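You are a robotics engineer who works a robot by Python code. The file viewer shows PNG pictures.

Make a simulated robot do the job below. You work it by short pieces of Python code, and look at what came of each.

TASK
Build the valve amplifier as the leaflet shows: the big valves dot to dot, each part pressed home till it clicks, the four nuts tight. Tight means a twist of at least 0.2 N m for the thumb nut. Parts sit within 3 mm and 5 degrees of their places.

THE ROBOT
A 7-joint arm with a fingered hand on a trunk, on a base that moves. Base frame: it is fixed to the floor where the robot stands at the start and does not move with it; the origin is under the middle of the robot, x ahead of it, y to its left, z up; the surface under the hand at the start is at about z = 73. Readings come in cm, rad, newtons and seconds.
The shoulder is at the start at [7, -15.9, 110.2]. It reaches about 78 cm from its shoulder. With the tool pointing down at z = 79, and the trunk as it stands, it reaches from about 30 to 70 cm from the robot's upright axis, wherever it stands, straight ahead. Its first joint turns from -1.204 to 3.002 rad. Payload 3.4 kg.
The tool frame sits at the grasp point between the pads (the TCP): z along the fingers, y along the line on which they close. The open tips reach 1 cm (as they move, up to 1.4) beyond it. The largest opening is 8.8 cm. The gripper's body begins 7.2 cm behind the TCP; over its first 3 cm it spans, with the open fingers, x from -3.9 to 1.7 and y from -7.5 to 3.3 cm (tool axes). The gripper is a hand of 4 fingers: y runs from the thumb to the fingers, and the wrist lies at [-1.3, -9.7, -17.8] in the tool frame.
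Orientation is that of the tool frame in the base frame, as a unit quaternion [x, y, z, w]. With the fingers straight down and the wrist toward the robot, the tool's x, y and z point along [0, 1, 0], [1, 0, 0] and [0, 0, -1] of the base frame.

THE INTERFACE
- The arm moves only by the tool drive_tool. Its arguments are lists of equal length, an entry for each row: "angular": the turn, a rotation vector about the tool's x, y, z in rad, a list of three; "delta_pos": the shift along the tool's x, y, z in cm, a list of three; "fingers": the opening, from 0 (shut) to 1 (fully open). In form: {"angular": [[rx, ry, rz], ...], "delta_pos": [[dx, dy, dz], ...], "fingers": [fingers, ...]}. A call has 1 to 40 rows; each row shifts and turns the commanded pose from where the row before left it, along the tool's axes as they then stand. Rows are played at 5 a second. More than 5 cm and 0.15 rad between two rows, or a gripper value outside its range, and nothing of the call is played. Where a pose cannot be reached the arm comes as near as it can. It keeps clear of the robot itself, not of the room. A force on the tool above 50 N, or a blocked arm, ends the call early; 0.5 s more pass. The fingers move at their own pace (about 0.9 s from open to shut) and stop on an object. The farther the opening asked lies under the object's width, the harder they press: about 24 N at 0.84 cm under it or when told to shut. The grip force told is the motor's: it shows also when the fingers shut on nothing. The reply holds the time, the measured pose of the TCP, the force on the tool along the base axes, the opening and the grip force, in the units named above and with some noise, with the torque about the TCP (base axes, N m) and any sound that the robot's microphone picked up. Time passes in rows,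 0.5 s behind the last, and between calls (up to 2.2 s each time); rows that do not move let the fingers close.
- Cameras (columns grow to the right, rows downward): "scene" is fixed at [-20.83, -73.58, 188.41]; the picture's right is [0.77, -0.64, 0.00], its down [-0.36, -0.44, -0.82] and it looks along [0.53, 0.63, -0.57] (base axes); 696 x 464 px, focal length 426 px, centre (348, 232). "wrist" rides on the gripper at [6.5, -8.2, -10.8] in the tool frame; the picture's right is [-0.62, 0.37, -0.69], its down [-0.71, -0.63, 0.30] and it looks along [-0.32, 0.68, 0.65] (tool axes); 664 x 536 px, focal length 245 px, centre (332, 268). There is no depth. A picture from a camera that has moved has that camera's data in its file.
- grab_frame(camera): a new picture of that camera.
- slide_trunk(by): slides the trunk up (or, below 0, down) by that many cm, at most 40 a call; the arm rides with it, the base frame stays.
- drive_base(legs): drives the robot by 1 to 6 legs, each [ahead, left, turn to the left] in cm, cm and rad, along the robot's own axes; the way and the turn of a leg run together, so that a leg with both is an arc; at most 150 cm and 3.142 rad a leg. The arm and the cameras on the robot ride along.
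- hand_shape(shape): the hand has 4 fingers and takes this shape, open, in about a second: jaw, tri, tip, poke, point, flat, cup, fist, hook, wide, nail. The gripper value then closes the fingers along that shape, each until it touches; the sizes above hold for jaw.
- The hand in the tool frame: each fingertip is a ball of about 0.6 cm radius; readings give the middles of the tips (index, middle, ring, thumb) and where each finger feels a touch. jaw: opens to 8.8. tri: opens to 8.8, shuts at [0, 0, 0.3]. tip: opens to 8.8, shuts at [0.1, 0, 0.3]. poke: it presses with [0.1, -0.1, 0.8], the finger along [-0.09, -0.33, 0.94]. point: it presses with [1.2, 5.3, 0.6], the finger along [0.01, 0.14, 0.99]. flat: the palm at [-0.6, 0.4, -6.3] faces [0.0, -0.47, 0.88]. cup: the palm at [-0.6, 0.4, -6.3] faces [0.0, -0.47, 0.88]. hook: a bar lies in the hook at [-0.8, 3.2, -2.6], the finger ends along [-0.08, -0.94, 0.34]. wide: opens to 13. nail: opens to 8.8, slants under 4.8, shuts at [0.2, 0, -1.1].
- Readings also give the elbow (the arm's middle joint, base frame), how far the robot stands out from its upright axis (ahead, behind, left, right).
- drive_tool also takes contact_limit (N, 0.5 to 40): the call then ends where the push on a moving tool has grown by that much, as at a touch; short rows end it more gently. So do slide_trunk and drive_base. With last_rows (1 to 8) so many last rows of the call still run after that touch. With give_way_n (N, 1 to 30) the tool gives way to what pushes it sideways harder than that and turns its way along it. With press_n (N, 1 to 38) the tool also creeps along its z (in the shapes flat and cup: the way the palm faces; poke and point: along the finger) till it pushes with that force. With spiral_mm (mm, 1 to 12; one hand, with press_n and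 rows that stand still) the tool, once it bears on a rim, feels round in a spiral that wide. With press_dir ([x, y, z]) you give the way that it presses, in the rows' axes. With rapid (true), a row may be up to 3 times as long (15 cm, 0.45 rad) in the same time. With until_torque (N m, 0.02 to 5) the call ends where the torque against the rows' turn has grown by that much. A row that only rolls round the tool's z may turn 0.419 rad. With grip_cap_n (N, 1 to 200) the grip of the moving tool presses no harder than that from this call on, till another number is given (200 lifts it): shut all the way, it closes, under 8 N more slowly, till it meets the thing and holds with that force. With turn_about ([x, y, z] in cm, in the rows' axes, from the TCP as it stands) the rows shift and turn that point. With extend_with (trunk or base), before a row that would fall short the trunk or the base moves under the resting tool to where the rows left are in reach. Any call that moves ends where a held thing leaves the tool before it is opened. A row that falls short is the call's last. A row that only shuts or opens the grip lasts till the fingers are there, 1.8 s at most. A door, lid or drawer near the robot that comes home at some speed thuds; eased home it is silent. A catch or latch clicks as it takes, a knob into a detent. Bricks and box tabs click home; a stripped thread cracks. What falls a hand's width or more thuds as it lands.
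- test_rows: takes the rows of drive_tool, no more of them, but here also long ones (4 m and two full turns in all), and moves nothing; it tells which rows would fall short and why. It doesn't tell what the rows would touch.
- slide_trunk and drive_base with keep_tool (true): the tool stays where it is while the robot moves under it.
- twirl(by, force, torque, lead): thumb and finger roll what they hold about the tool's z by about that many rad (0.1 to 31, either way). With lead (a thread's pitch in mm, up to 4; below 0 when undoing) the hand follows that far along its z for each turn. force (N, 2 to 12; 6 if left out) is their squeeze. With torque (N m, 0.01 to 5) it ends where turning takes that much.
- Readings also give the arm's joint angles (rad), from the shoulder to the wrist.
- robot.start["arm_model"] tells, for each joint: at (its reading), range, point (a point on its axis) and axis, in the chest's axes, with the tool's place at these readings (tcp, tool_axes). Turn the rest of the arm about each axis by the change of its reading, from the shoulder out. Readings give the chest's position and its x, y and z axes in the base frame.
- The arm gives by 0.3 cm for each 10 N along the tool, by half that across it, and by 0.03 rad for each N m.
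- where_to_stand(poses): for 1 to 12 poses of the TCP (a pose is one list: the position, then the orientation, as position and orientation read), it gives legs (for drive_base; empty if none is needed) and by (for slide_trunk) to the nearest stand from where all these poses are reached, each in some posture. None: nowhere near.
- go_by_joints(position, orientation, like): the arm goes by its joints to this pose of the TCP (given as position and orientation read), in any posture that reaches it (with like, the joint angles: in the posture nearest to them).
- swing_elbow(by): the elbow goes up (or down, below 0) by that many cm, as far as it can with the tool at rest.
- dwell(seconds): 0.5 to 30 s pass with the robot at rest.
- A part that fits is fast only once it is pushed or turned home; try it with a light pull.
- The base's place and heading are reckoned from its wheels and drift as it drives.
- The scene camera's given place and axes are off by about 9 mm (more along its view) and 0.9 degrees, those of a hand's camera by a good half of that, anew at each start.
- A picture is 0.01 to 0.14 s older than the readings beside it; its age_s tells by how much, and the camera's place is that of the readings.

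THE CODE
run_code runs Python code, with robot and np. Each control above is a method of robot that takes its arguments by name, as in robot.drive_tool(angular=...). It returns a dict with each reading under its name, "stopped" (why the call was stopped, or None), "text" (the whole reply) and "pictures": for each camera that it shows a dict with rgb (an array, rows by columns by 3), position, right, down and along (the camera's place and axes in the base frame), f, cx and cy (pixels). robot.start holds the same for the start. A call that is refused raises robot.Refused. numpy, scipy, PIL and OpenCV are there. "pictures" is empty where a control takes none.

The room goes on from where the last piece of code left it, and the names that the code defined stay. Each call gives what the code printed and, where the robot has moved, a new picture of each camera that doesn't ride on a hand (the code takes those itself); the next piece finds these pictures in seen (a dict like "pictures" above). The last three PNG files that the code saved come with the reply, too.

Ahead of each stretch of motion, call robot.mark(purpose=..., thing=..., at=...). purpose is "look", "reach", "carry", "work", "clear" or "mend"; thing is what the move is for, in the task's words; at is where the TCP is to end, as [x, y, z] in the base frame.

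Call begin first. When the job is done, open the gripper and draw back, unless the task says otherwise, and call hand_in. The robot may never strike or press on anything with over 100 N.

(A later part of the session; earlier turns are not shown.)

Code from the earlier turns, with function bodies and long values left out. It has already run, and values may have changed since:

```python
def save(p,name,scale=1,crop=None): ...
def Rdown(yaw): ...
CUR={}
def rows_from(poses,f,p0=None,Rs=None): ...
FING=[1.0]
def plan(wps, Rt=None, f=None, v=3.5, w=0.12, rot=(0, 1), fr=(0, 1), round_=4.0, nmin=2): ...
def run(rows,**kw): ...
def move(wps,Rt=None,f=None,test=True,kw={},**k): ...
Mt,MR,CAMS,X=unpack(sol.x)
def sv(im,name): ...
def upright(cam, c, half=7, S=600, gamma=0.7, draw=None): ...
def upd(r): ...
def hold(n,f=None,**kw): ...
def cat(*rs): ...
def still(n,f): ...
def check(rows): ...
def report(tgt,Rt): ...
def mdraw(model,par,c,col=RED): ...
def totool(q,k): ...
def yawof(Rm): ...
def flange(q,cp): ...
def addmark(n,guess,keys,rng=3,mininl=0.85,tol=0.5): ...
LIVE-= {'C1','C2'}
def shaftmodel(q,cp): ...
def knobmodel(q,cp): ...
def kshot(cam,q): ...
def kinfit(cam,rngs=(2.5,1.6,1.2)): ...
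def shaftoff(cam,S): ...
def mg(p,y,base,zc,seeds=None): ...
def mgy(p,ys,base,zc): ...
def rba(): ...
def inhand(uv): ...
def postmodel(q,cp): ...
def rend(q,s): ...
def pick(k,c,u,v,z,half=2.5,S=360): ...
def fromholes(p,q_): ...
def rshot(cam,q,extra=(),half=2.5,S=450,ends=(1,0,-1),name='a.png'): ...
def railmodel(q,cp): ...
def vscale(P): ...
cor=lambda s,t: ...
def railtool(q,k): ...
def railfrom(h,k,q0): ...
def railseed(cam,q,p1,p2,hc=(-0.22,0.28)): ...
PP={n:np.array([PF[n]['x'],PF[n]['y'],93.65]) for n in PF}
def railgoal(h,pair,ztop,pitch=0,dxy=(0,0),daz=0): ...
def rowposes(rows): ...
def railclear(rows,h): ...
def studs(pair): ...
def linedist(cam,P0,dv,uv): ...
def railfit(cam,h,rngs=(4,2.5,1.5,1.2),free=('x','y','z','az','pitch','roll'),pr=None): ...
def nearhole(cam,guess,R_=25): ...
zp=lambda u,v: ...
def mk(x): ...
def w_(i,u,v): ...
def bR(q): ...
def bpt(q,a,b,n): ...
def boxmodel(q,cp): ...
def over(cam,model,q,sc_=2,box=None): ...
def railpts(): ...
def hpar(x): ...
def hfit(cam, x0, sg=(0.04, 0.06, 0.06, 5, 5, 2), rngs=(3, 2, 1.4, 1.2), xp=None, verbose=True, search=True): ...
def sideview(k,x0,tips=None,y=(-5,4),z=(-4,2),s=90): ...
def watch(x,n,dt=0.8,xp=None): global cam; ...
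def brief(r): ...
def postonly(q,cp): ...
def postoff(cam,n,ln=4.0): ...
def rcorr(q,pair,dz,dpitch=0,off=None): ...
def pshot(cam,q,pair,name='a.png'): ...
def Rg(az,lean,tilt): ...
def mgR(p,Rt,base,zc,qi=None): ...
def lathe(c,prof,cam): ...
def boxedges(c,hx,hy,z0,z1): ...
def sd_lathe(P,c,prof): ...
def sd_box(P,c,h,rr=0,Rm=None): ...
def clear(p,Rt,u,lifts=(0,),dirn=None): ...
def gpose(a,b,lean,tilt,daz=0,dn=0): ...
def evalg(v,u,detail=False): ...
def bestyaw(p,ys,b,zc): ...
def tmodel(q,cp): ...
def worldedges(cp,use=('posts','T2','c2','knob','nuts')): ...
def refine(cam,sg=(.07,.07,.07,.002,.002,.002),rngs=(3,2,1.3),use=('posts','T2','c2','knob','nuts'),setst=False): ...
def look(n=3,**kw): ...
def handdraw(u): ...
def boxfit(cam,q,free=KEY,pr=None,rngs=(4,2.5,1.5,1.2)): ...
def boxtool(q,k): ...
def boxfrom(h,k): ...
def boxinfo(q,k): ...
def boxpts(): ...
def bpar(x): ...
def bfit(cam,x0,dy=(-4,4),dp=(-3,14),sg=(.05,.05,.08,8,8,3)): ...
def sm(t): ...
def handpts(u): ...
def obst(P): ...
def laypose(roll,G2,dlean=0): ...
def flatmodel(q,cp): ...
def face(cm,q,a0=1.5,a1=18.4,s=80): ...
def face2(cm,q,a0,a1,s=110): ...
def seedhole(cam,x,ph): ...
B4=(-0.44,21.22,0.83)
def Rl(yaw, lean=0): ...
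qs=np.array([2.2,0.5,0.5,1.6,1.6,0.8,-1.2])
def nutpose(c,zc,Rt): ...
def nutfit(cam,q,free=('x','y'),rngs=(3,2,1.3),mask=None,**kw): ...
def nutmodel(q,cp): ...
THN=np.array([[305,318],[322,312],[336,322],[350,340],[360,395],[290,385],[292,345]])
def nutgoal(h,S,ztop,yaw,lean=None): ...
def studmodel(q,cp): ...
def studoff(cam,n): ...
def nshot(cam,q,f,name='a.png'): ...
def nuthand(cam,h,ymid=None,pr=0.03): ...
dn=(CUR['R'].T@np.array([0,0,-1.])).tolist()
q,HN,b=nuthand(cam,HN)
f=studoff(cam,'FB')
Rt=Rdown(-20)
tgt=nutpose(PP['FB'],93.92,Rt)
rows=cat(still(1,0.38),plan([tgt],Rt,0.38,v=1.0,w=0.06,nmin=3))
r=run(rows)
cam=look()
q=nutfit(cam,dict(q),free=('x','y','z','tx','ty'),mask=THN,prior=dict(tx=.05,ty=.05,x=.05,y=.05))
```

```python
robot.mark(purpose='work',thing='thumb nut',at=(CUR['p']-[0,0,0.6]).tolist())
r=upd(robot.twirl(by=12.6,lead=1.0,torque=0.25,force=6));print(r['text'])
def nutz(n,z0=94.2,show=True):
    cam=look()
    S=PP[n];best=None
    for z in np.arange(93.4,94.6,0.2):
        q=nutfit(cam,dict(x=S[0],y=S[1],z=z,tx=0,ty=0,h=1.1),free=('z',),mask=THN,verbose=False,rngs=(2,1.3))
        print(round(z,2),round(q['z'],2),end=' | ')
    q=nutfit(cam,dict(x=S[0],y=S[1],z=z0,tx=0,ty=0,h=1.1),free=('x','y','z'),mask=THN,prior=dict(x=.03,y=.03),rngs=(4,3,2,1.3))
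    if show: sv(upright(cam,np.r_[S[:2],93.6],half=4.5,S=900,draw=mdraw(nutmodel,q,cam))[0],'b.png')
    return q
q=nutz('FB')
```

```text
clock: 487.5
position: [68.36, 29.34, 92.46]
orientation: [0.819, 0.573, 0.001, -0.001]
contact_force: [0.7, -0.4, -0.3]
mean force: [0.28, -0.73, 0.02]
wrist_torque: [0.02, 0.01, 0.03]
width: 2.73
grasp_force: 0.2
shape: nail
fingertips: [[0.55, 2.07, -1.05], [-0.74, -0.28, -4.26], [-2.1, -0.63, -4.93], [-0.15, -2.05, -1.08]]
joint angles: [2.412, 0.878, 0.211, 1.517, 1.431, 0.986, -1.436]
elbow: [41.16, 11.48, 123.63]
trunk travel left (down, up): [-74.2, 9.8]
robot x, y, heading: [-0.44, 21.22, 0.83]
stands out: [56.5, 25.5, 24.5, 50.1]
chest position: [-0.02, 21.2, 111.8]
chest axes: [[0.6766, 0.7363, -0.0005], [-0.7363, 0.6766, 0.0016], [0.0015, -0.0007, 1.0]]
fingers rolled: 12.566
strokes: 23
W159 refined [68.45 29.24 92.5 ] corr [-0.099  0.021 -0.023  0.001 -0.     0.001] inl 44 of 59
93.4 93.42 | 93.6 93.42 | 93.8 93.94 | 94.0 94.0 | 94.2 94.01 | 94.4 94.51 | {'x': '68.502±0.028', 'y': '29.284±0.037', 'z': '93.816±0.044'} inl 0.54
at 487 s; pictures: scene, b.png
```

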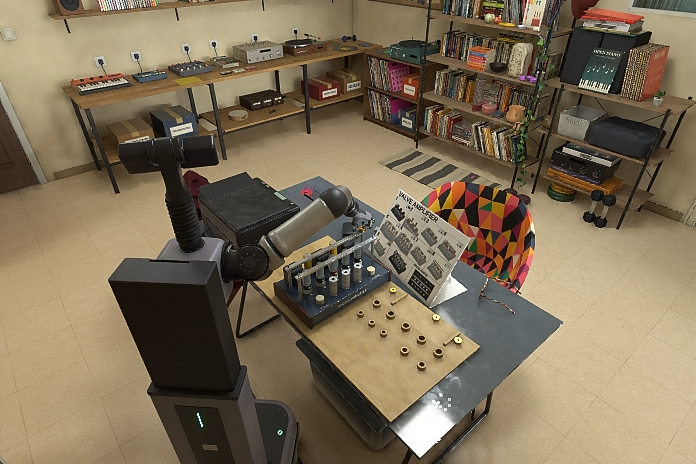

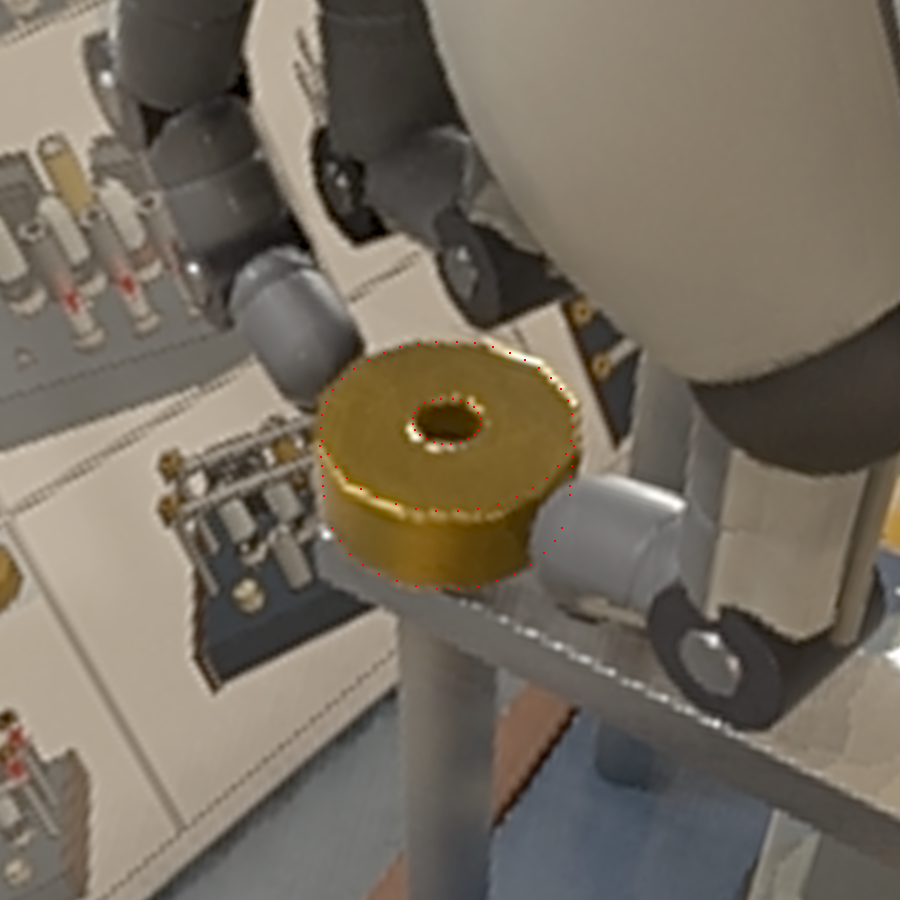

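```python
r=upd(robot.twirl(by=31,lead=1.0,torque=0.25,force=6));print(r['text'])
def nutz(n,z0=94.0,show=True):
    cam=look()
    S=PP[n];res=[]
    for z in np.arange(93.3,94.6,0.1):
        q=nutfit(cam,dict(x=S[0],y=S[1],z=z,tx=0,ty=0,h=1.1),free=('z',),mask=THN,verbose=False,rngs=(2,1.3))
        res.append(round(q['z'],2))
    print(res)
    q=nutfit(cam,dict(x=S[0],y=S[1],z=z0,tx=0,ty=0,h=1.1),free=('x','y','z'),mask=THN,prior=dict(x=.01,y=.01),rngs=(4,3,2,1.3))
    if show: sv(upright(cam,np.r_[S[:2],93.6],half=4.5,S=900,draw=mdraw(nutmodel,q,cam))[0],'b.png')
    return q
q=nutz('FB',93.8)
```

```text
clock: 555.5
position: [67.61, 29.66, 92.43]
orientation: [0.997, 0.083, -0.003, -0.005]
contact_force: [0.8, 0.4, 0.3]
mean force: [-0.53, 0.25, 0.19]
wrist_torque: [0.04, -0.02, 0.02]
width: 4.95
grasp_force: 0.1
shape: nail
fingertips: [[0.01, 3.07, -1.0], [-0.7, -0.34, -4.02], [-2.05, -0.61, -4.77], [0.06, -3.08, -0.91]]
joint angles: [1.997, 0.623, 0.421, 0.908, 1.923, 1.567, -0.913]
elbow: [42.37, 21.85, 119.43]
trunk travel left (down, up): [-74.2, 9.8]
robot x, y, heading: [-0.44, 21.22, 0.83]
stands out: [65.5, 25.5, 24.5, 49.7]
chest position: [-0.1, 21.18, 111.98]
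chest axes: [[0.6766, 0.7363, -0.0009], [-0.7363, 0.6766, 0.0015], [0.0017, -0.0004, 1.0]]
fingers rolled: 11.467
strokes: 18
W160 refined [67.74 29.45 92.45] corr [-0.025 -0.103 -0.049 -0.001 -0.     0.002] inl 77 of 106
[np.float64(93.48), np.float64(93.49), np.float64(93.51), np.float64(93.81), np.float64(93.82), np.float64(93.84), np.float64(93.85), np.float64(93.86), np.float64(93.87), np.float64(94.09), np.float64(94.23), np.float64(94.39), np.float64(94.4)]
{'x': '68.375±0.008', 'y': '29.527±0.019', 'z': '93.940±0.020'} inl 0.74
at 555 s; pictures: scene, b.png
```

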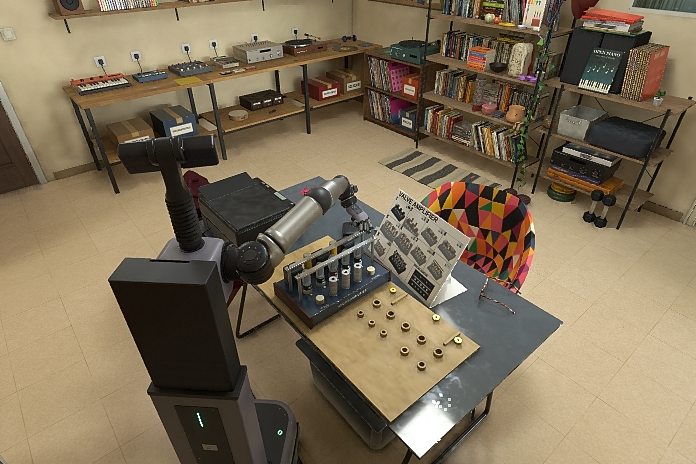

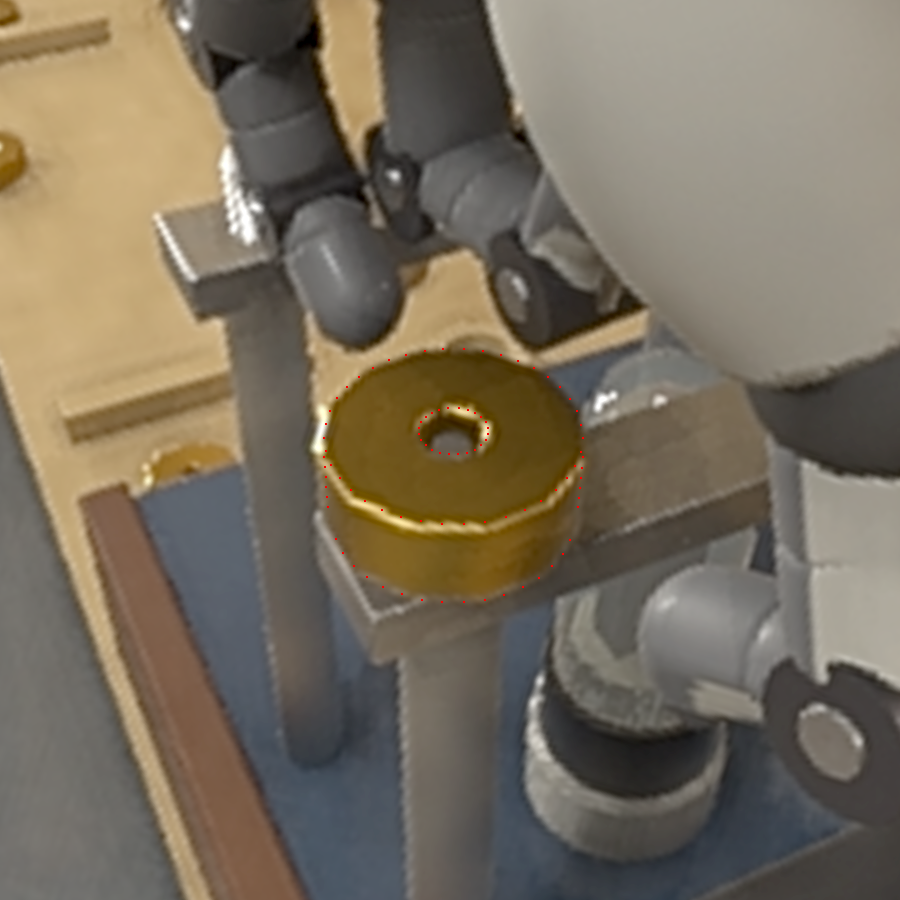

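```python
print({k:v for k,v in r.items() if k not in('pictures','text')})
print(yawof(CUR['R']))
save(CAMS['W160'],'a.png',1.6)
```

```text
{'stopped': None, 'clock': 555.5, 'position': [67.61, 29.66, 92.43], 'orientation': [0.997, 0.083, -0.003, -0.005], 'contact_force': [0.8, 0.4, 0.3], 'mean force': [-0.53, 0.25, 0.19], 'wrist_torque': [0.04, -0.02, 0.02], 'width': 4.95, 'grasp_force': 0.1, 'shape': 'nail', 'fingertips': [[0.01, 3.07, -1.0], [-0.7, -0.34, -4.02], [-2.05, -0.61, -4.77], [0.06, -3.08, -0.91]], 'joint angles': [1.997, 0.623, 0.421, 0.908, 1.923, 1.567, -0.913], 'elbow': [42.37, 21.85, 119.43], 'trunk travel left (down, up)': [-74.2, 9.8], 'robot x, y, heading': [-0.44, 21.22, 0.83], 'stands out': [65.5, 25.5, 24.5, 49.7], 'chest position': [-0.1, 21.18, 111.98], 'chest axes': [[0.6766, 0.7363, -0.0009], [-0.7363, 0.6766, 0.0015], [0.0017, -0.0004, 1.0]], 'fingers rolled': 11.467, 'strokes': 18}
-80.48533665273902
at 555 s; pictures: a.png
```

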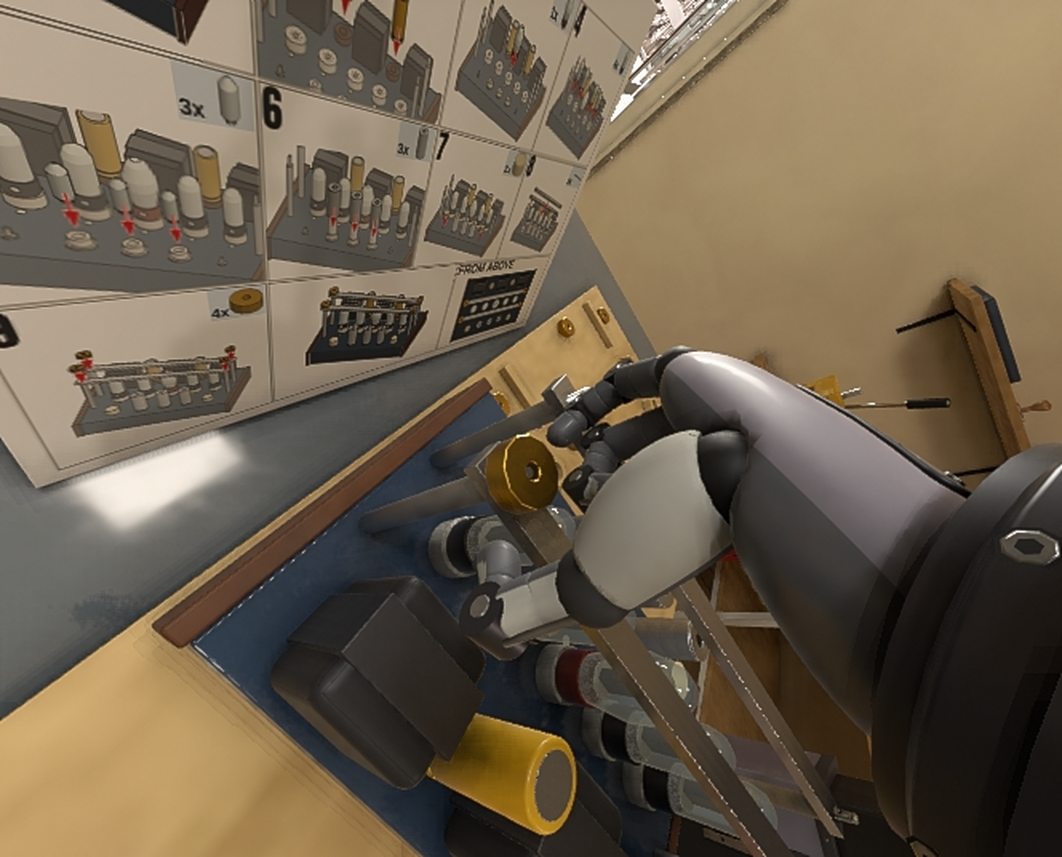

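```python
FING[0]=0.56
NC=np.array([0.17,-0.1,-1.12])
def axpose(S,zc,yaw): Rt=Rdown(yaw);return np.r_[S[0],S[1],zc]-Rt@NC,Rt
S=np.array([68.375,29.47])
tgt,Rt=axpose(S,93.42,-25)
robot.mark(purpose='work',thing='thumb nut',at=tgt.tolist())
r=move([tgt],Rt,0.40,v=1.5,w=0.14,fr=(0.5,1));print(r['fingertips'])
cam=look();report(tgt,Rt)
q=nutfit(cam,dict(x=S[0],y=S[1],z=93.87,tx=0,ty=0,h=1.1),free=('x','y','z'),mask=THN,prior=dict(x=.03,y=.03,z=0.03))
print(totool(q,cam['key'])[0])
sv(upright(cam,np.r_[S[:2],93.6],half=4.5,S=900,draw=mdraw(nutmodel,q,cam))[0],'b.png')
```

```text
stopped: None 557.9 [68.38, 29.38, 92.31] F [-1.1, 0.1, 1.0] T [0.02, 0.01, 0.0] w 3.41 g 0.1 []
   rows 10 err [0.08 0.   0.01] rot err [-0.003  0.001  0.002]
[[0.11, 2.29, -1.06], [-0.7, -0.34, -4.04], [-2.05, -0.61, -4.77], [0.11, -2.39, -1.05]]
W161 refined [68.36 29.2  92.32] corr [-0.079 -0.023  0.022 -0.     0.     0.001] inl 38 of 51
   err [-0.04 -0.07  0.02] rot err [-0.003  0.003  0.003]
{'x': '68.385±0.016', 'y': '29.475±0.025', 'z': '93.903±0.028'} inl 0.40
[ 0.25385268 -0.09276098 -1.58687234]
at 558 s; pictures: scene, b.png
```

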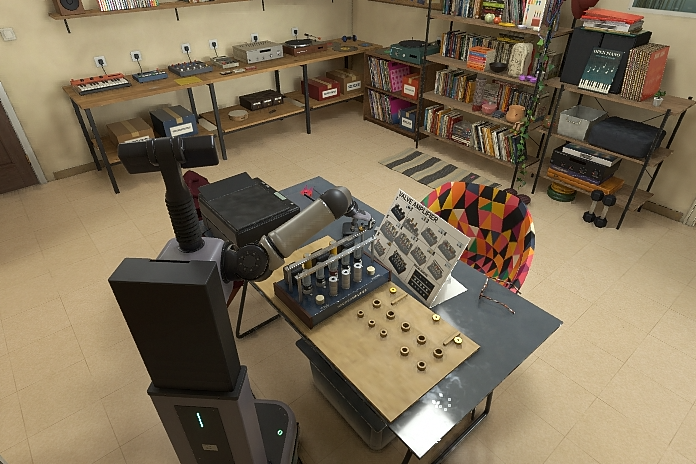

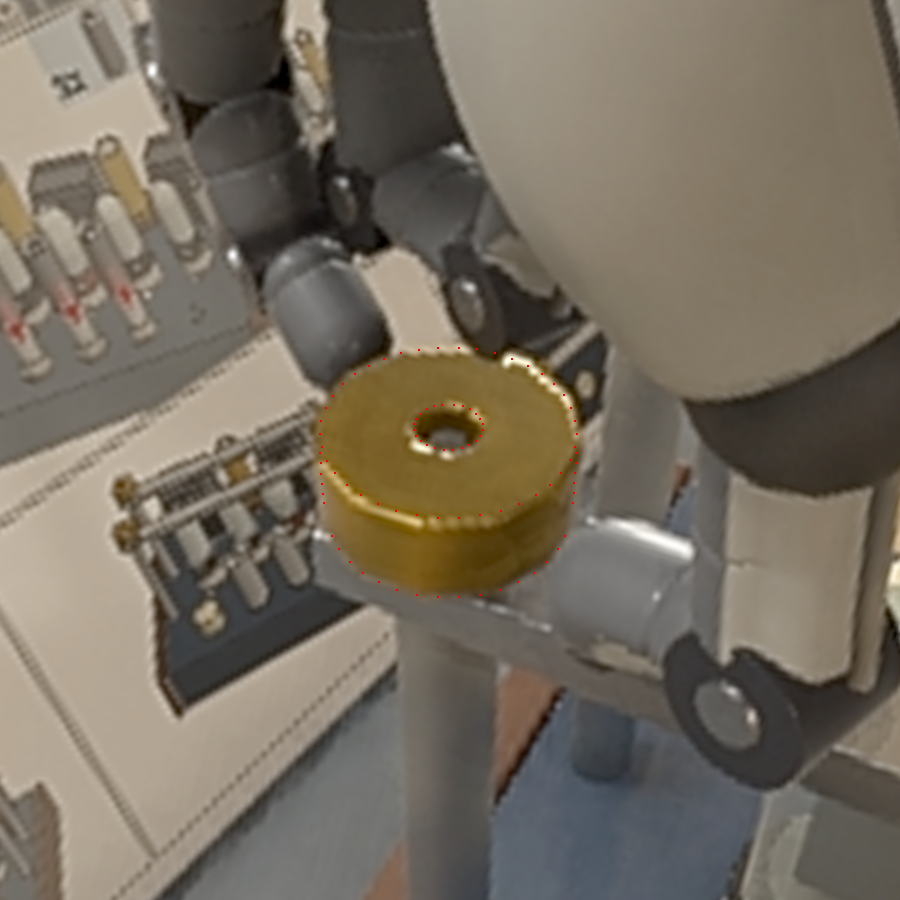

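```python
r=hold(3,0.0,grip_cap_n=200);print(r['fingertips'],r.get('touch'))
cam=look()
sv(upright(cam,np.r_[S[:2],93.6],half=4.5,S=900)[0],'a.png')
```

```text
stopped: None 560.5 [68.35, 29.35, 92.24] F [-1.5, -2.4, 0.5] T [-0.01, -0.01, -0.06] w 1.8 g 24.3 ['mean force: [-0.09, -0.6, 0.22]', 'touch: [[0.27, 1.19, -0.67], -, -, [0.0, -1.38, -0.72]]']
[[0.25, 1.54, -1.04], [-0.69, -0.14, -4.89], [-2.04, -0.34, -5.4], [0.03, -1.84, -1.03]] [[0.27, 1.19, -0.67], None, None, [0.0, -1.38, -0.72]]
W162 refined [68.37 29.19 92.38] corr [-0.087 -0.035  0.027  0.     0.001  0.001] inl 32 of 49
at 561 s; pictures: scene, a.png
```

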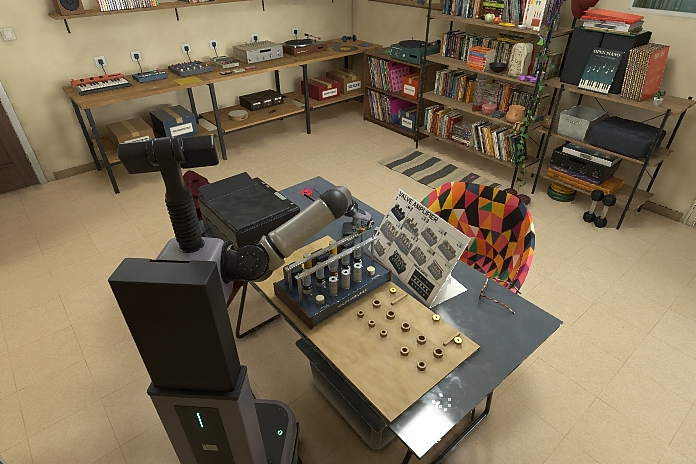

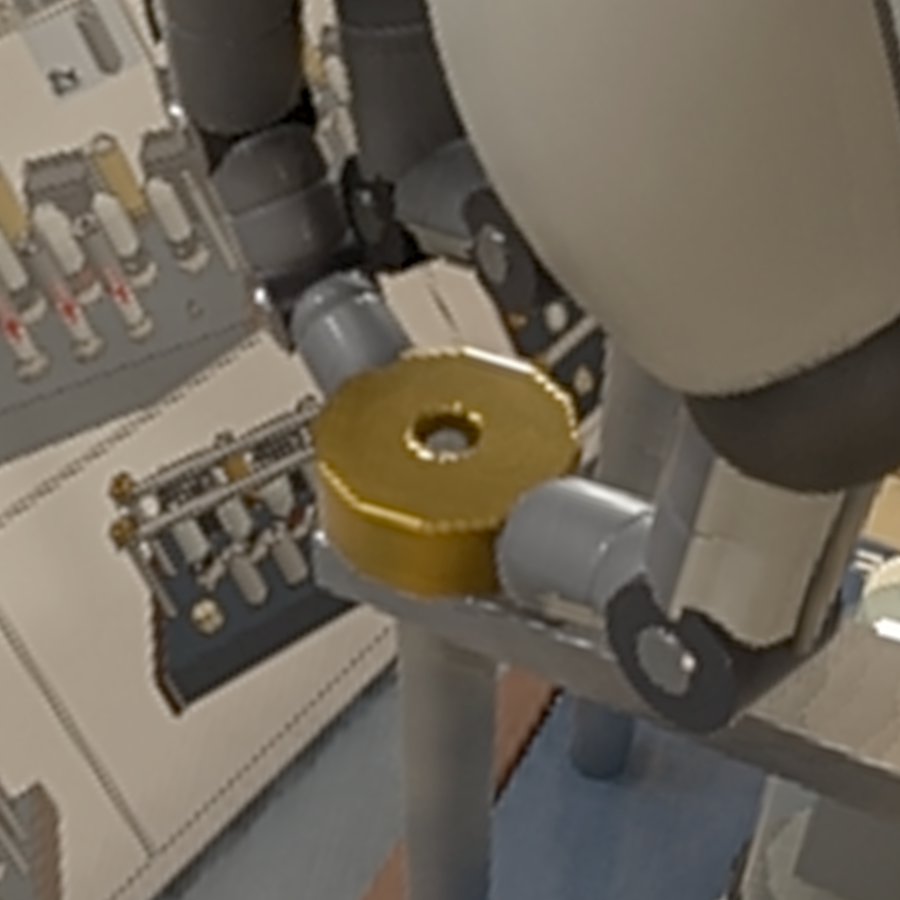

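```python
def turn(ang,step=0.05,tq=0.3,about=(0.17,-0.12,0),tail=0,**kw):
    n=int(np.ceil(abs(ang)/step))
    rows=dict(angular=[[0,0,ang/n]]*n,delta_pos=[[0,0,0]]*n,fingers=[FING[0]]*n)
    r=run(rows,until_torque=tq,turn_about=list(about),**kw)
    print('yaw',round(yawof(CUR['R']),1),r['fingertips'],r.get('touch'));return r
r=turn(0.6,0.04,0.3)
cam=look()
sv(upright(cam,np.r_[S[:2],93.6],half=4.5,S=900)[0],'a.png')
```

```text
stopped: stopped in row 11: the torque grew by the amount asked; the commanded pose is now the measured one 564.8 [68.33, 29.38, 92.2] F [-1.0, -1.5, 1.0] T [0.0, -0.01, 0.32] w 1.77 g 23.2 ['touch: [[-0.18, 1.24, -0.59], -, -, [-0.11, -1.3, -0.68]]', 'stopped in row 11: the torque grew by the amount asked; the commanded pose is now the measured one']
yaw -47.9 [[0.25, 1.54, -1.04], [-0.69, -0.14, -4.89], [-2.1, -0.34, -5.52], [0.12, -1.74, -1.09]] [[-0.18, 1.24, -0.59], None, None, [-0.11, -1.3, -0.68]]
W163 refined [68.36 29.27 92.31] corr [-0.09  -0.015  0.    -0.     0.001  0.   ] inl 13 of 17
at 565 s; pictures: scene, a.png
```

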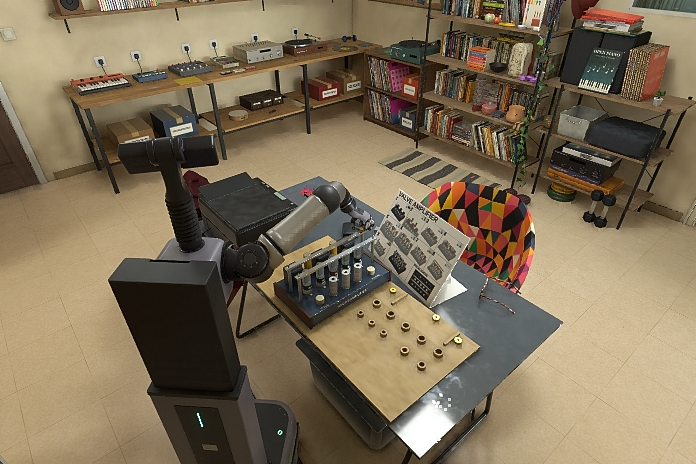

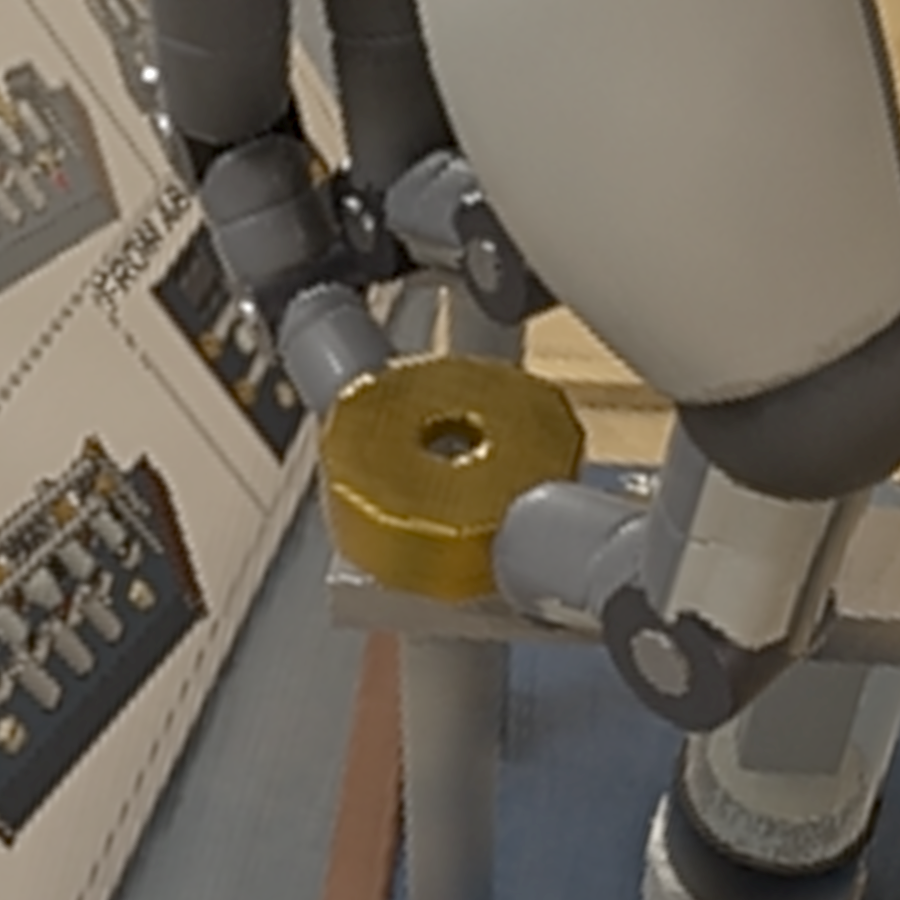

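```python
for y in (10,0,-10,-20,-30,-40,-50,-60,-70):
    Rt=Rdown(y);p=nutpose(X['n1'],75.05,Rt)
    print(y,'n1',round(mgR(p,Rt,B4,112,qs),2),clear(p,Rt,0.42,(0,3,6,10,14)),'FF',round(mgR(axpose(PP['FF'],93.9,y)[0],Rt,B4,112,qs),2))
```

```text
10 n1 0.65 (-1.25, 'board', [0.7, 0.4, 0.3], 0) FF 0.11
0 n1 0.68 (-1.25, 'board', [0.7, 0.4, 0.3], 0) FF 0.18
-10 n1 0.74 (-1.25, 'board', [0.7, 0.4, 0.3], 0) FF 0.26
-20 n1 0.82 (-1.25, 'board', [0.7, 0.4, 0.3], 0) FF 0.34
-30 n1 0.89 (-1.25, 'board', [0.7, 0.4, 0.3], 0) FF 0.42
-40 n1 0.95 (-1.25, 'board', [0.7, 0.4, 0.3], 0) FF 0.5
-50 n1 1.02 (-1.25, 'board', [0.7, 0.4, 0.3], 0) FF 0.57
-60 n1 1.09 (-1.25, 'board', [0.7, 0.4, 0.3], 0) FF 0.65
-70 n1 1.09 (-1.25, 'board', [0.7, 0.4, 0.3], 0) FF 0.66
at 565 s; pictures: none, as the robot has not moved
```

```python
LIVE.discard('n4')
Rt=Rdown(22);tgt=nutpose(X['n1'],75.05,Rt);hov=tgt+[0,0,3.2]
print(mgR(tgt,Rt,B4,112,qs),tgt+Rt@Mt)
p0=CUR['p'].copy()
robot.mark(purpose='clear',thing='thumb nut',at=(p0+[0,0,3.8]).tolist())
FING[0]=0.42
rows=cat(still(1,0.42),plan([p0+[0,0,3.8]],None,0.42,v=2.5));check(rows);r=run(rows)
robot.mark(purpose='reach',thing='thumb nut',at=tgt.tolist())
r=move([[68.0,11.5,96.5],hov+[0,0,5],hov],Rt,0.42,v=3.0,w=0.12,rot=(0.1,0.75),round_=6)
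cam=look();save(cam,'a.png',1.5)
q=nutfit(cam,dict(x=X['n1'][0],y=X['n1'][1],z=75.58,tx=0,ty=0,h=1.1),mask=THN);report(hov,Rt)
sv(upright(cam,np.r_[X['n1'][:2],75.5],half=4.5,S=800,draw=mdraw(nutmodel,q,cam))[0],'b.png')
```

```text
0.6919810626732286 [57.88951658 12.42340897 84.51828702]
stopped: None 566.7 [68.42, 29.33, 96.23] F [0.9, 0.9, -0.1] T [-0.02, -0.04, 0.0] w 3.79 g 0.1 []
stopped: None 572.1 [67.93, 9.92, 76.89] F [-0.2, -0.6, 0.3] T [0.04, -0.04, 0.04] w 3.79 g 0.1 []
   rows 19 err [ 0.06 -0.07 -0.21] rot err [ 0.002 -0.004  0.001]
W164 refined [67.89  9.89 76.93] corr [-0.077  0.032  0.016 -0.    -0.     0.001] inl 14 of 16
{'x': '67.754±0.007', 'y': '10.089±0.007'} inl 0.52
   err [-0.04  0.   -0.17] rot err [ 0.002 -0.003  0.002]
at 572 s; pictures: scene, a.png, b.png
```

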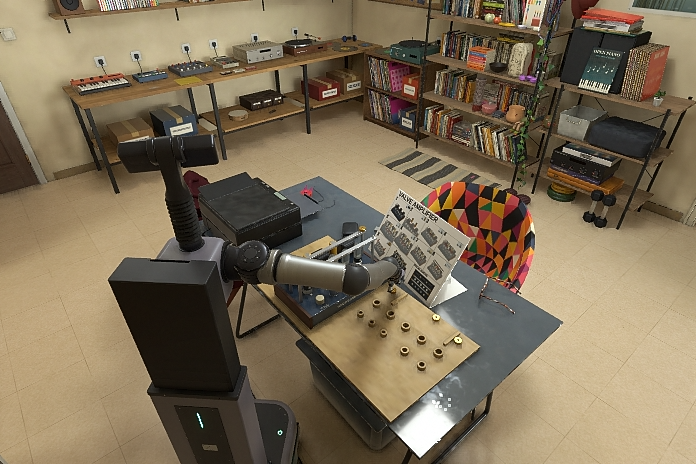

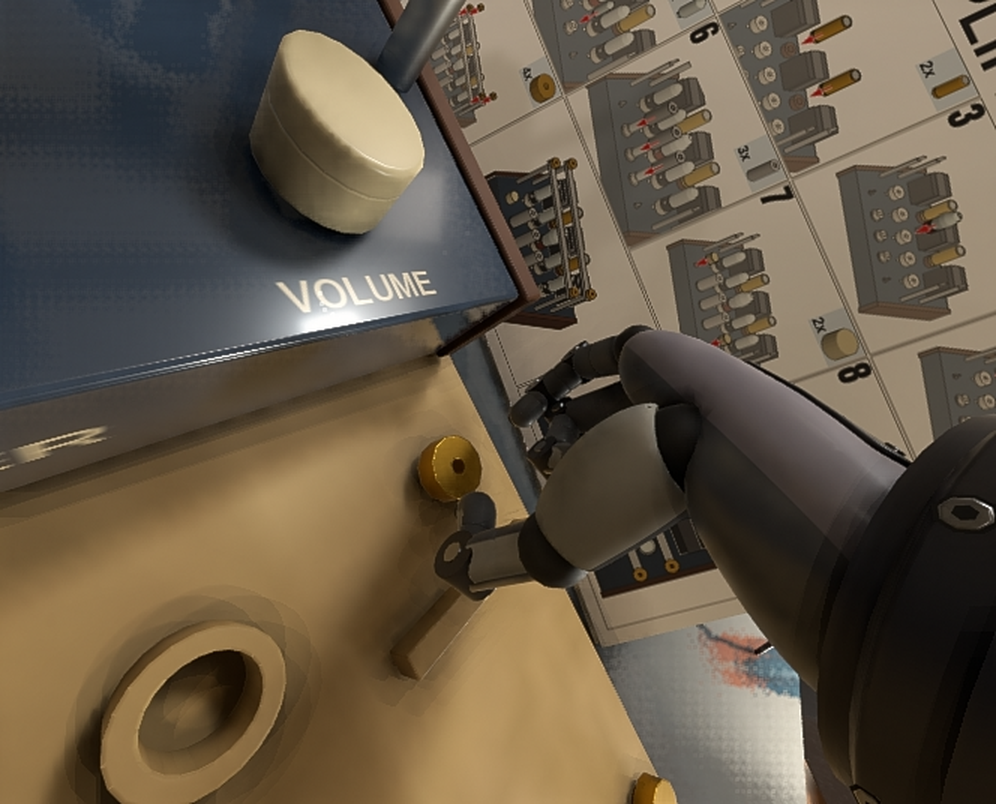

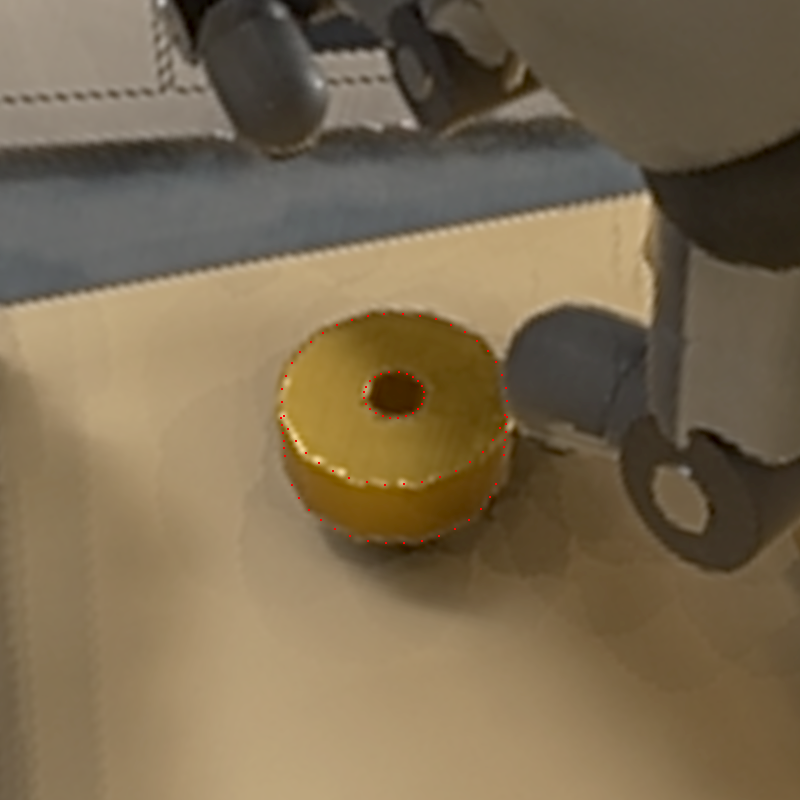

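```python
tgt=nutpose([q['x'],q['y']],75.2,Rt)
robot.mark(purpose='reach',thing='thumb nut',at=tgt.tolist())
r=move([tgt],Rt,0.42,v=1.0,nmin=4)
r=hold(1,0.0,grip_cap_n=6);print(r['fingertips'],r.get('touch'))
LIVE.discard('n1')
cam=look()
q=nutfit(cam,dict(q),mask=THN);HN=totool(q,cam['key']);print(HN[0])
sv(upright(cam,np.r_[X['n1'][:2],75.5],half=4.5,S=800,draw=mdraw(nutmodel,q,cam))[0],'b.png')
```

```text
stopped: None 573.6 [67.92, 9.95, 74.22] F [0.1, -0.2, -0.4] T [0.02, 0.03, 0.01] w 3.79 g 0.1 []
   rows 6 err [ 0.03 -0.1   0.17] rot err [ 0.002 -0.004  0.001]
stopped: None 575.2 [67.9, 9.96, 74.22] F [0.6, -0.5, -0.4] T [0.01, -0.03, 0.0] w 2.05 g 6.3 ['mean force: [-0.09, -0.08, -0.09]', 'touch: [[-0.01, 1.25, -0.73], -, -, [0.37, -1.38, -0.96]]']
[[0.23, 1.61, -1.04], [-0.75, -0.23, -4.51], [-2.12, -0.64, -5.12], [0.26, -1.83, -1.19]] [[-0.01, 1.25, -0.73], None, None, [0.37, -1.38, -0.96]]
W165 refined [67.9   9.96 74.13] corr [-0.04   0.015 -0.105 -0.001 -0.001  0.   ] inl 3 of 3
{'x': '67.802±0.010', 'y': '10.047±0.007'} inl 0.50
[ 0.11766386 -0.05408259 -1.45025471]
at 575 s; pictures: scene, b.png
```

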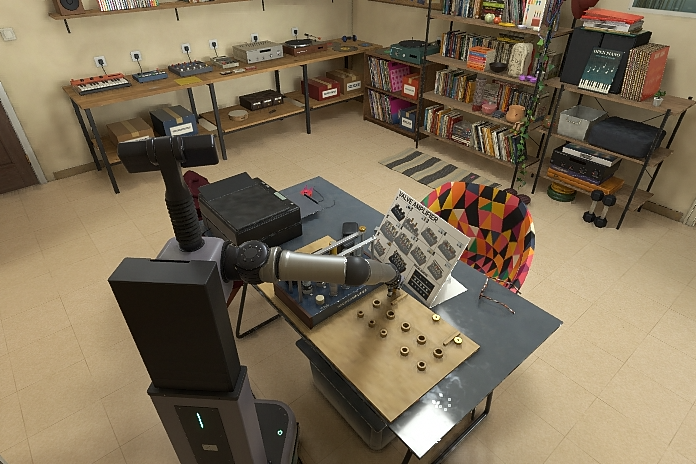

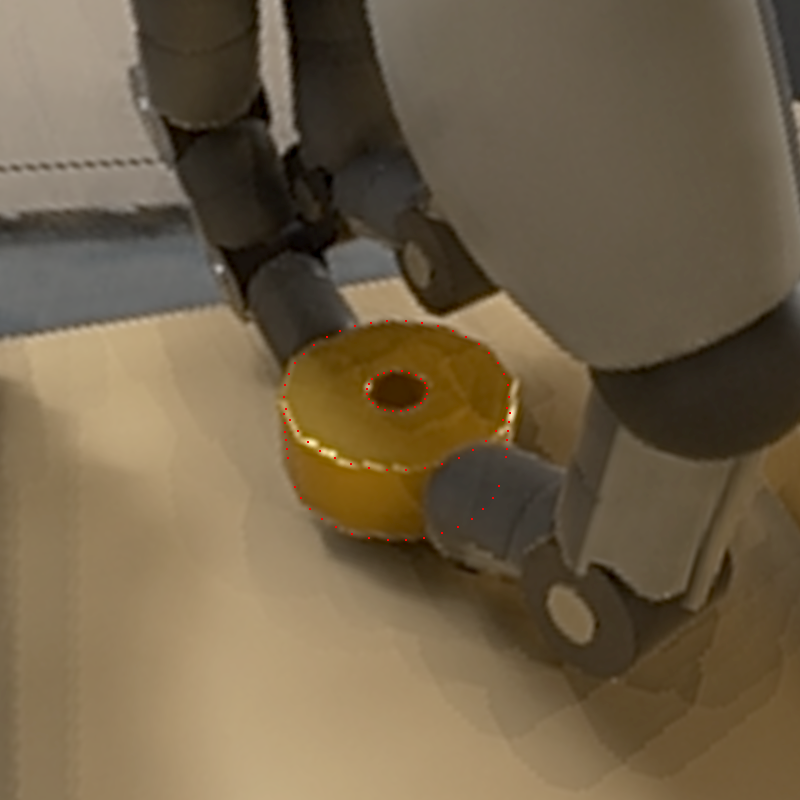

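```python
hov,Rt=nutgoal(HN,PP['FF'],96.1,-30)
robot.mark(purpose='carry',thing='thumb nut',at=(hov-[0,0,1.8]).tolist())
p0=CUR['p'].copy()
r=move([p0+[0,0,3],[68.0,11,95.8],hov+[0,-2,1.0],hov],Rt,0.0,v=3.0,w=0.12,rot=(0.3,0.85),round_=7)
cam=look(); q,HN,b=nuthand(cam,HN); f=studoff(cam,'FF'); nshot(cam,q,f);report(hov,Rt)
```

```text
stopped: None 579.1 [68.7, 23.38, 94.61] F [0.3, -0.3, -0.8] T [0.01, 0.02, 0.0] w 1.98 g 6.0 ['touch: [[0.02, 1.2, -0.83], -, -, [0.2, -1.39, -1.11]]']
   rows 17 err [ 0.3   0.14 -0.04] rot err [-0.     0.004 -0.002]
W166 refined [68.59 23.16 94.65] corr [-0.184 -0.082 -0.016 -0.     0.001  0.001] inl 40 of 61
nut top in tool [ 0.13 -0.11 -1.47] tilt [0.005 0.021] bottom [68.56 23.3  94.76]
FF stud seen at [68.478 23.258] off [-0.006 -0.008]
   err [0.12 0.03 0.  ] rot err [ 0.001  0.005 -0.001]
at 579 s; pictures: scene, a.png
```

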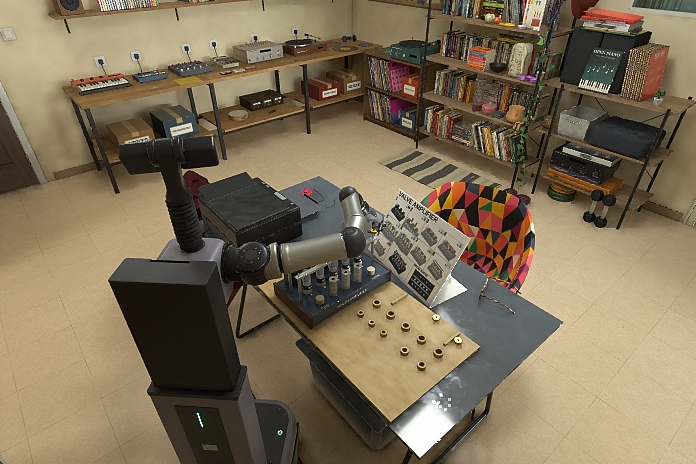

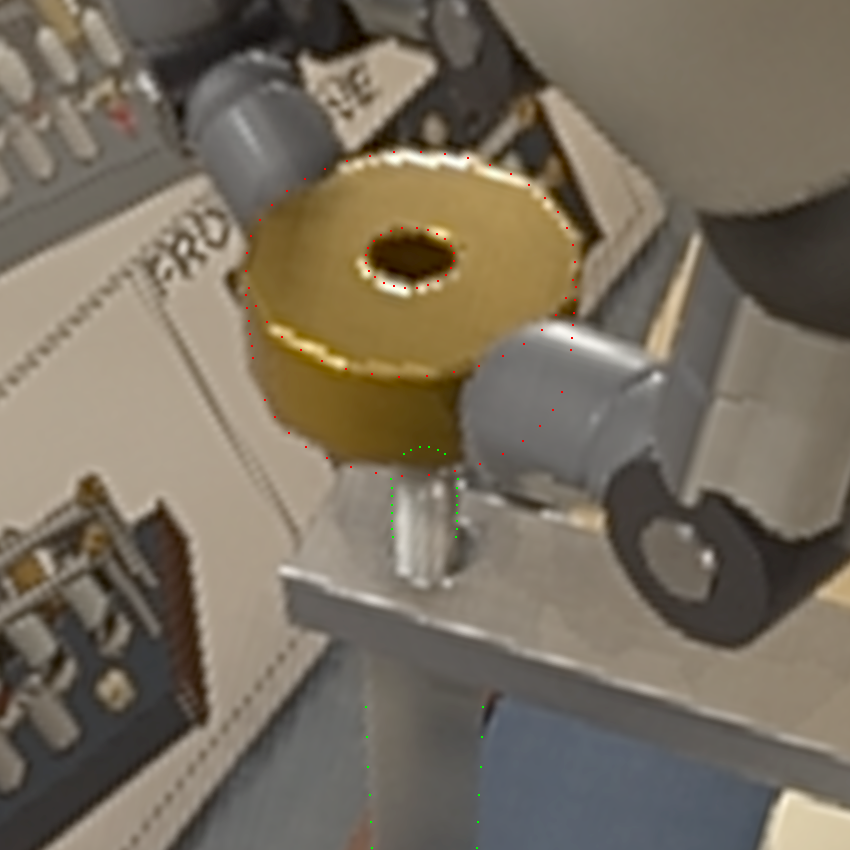

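```python
def nutdown(q,b,f,ztop=94.27,lim=4):
    lat=np.array([f['x'],f['y']])-b[:2];d=q['z']-ztop;p=CUR['p'].copy();n=int(np.ceil(d/0.3))
    poses=[(p+np.r_[lat*min(1,(i+1)/2),-d*(i+1)/n],CUR['R']) for i in range(n)]
    robot.mark(purpose='carry',thing='thumb nut',at=poses[-1][0].tolist())
    return run(cat(rows_from(poses,[0.0]*n),still(2,0.0)),contact_limit=lim)
r=nutdown(q,b,f)
cam=look(); q,HN,b=nuthand(cam,HN); nshot(cam,q,f)
```

```text
stopped: None 581.0 [68.64, 23.24, 92.83] F [0.7, -0.9, 0.0] T [0.0, -0.09, 0.02] w 2.0 g 6.5 ['mean force: [1.1, -1.03, 0.31]', 'touch: [[-0.09, 1.23, -0.69], -, -, [0.21, -1.31, -1.08]]']
W167 refined [68.53 23.09 92.78] corr [-0.104 -0.059 -0.03   0.001  0.001  0.002] inl 38 of 62
nut top in tool [ 0.13 -0.12 -1.48] tilt [-0.027  0.008] bottom [68.53 23.26 92.91]
at 581 s; pictures: scene, a.png
```

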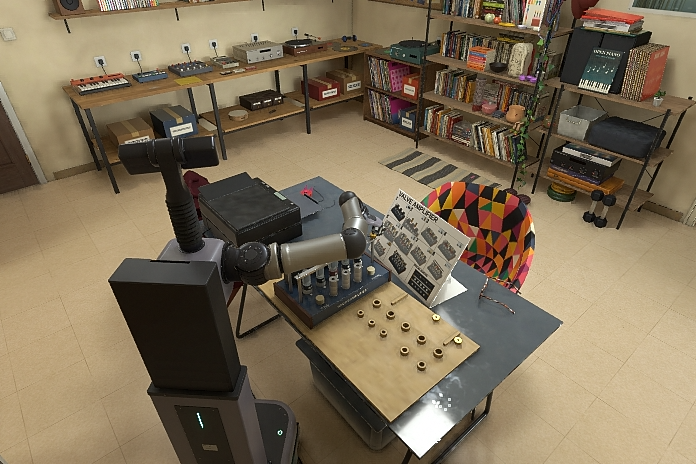

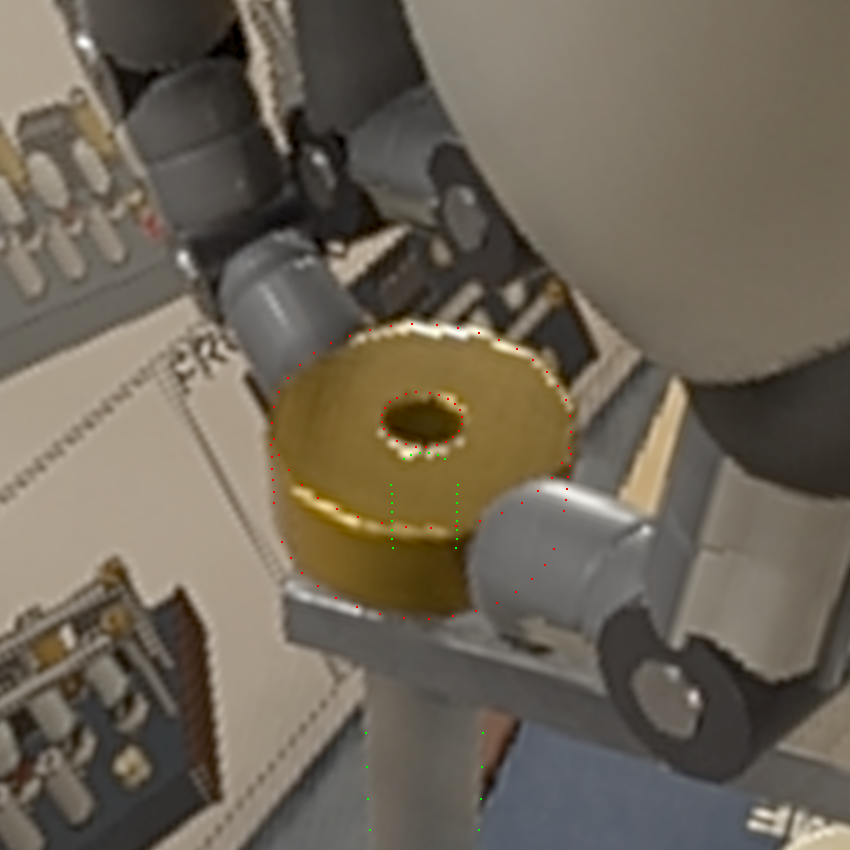

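```python
robot.mark(purpose='work',thing='thumb nut',at=(CUR['p']-[0,0,0.4]).tolist())
def tw(by,**kw):
    r=upd(robot.twirl(by=by,lead=1.0,**kw));FING[0]=min(1,r['width']/8.8)
    print({k:r.get(k) for k in('stopped','clock','position','mean force','wrist_torque','width','fingers rolled','strokes','fingertips')},[l for l in r['text'].split('\n') if l.startswith(('heard','stopped'))]);return r
r=tw(16,force=6)
q=nutz('FF',94.0)
```

```text
{'stopped': None, 'clock': 640.3, 'position': [68.5, 23.25, 92.4], 'mean force': None, 'wrist_torque': [0.01, -0.02, -0.04], 'width': 2.68, 'fingers rolled': 15.952, 'strokes': 30, 'fingertips': [[0.66, 2.0, -1.02], [-0.7, -0.2, -4.34], [-2.14, -0.48, -5.0], [-0.39, -2.0, -1.12]]} []
W168 refined [68.47 23.16 92.46] corr [-0.128 -0.028  0.013 -0.001  0.     0.001] inl 42 of 55
[np.float64(93.25), np.float64(93.26), np.float64(93.38), np.float64(93.77), np.float64(93.78), np.float64(93.87), np.float64(93.87), np.float64(93.87), np.float64(93.87), np.float64(94.25), np.float64(94.26), np.float64(94.46), np.float64(94.56)]
{'x': '68.409±0.017', 'y': '23.434±0.034', 'z': '94.036±0.034'} inl 0.59
at 640 s; pictures: scene, b.png
```

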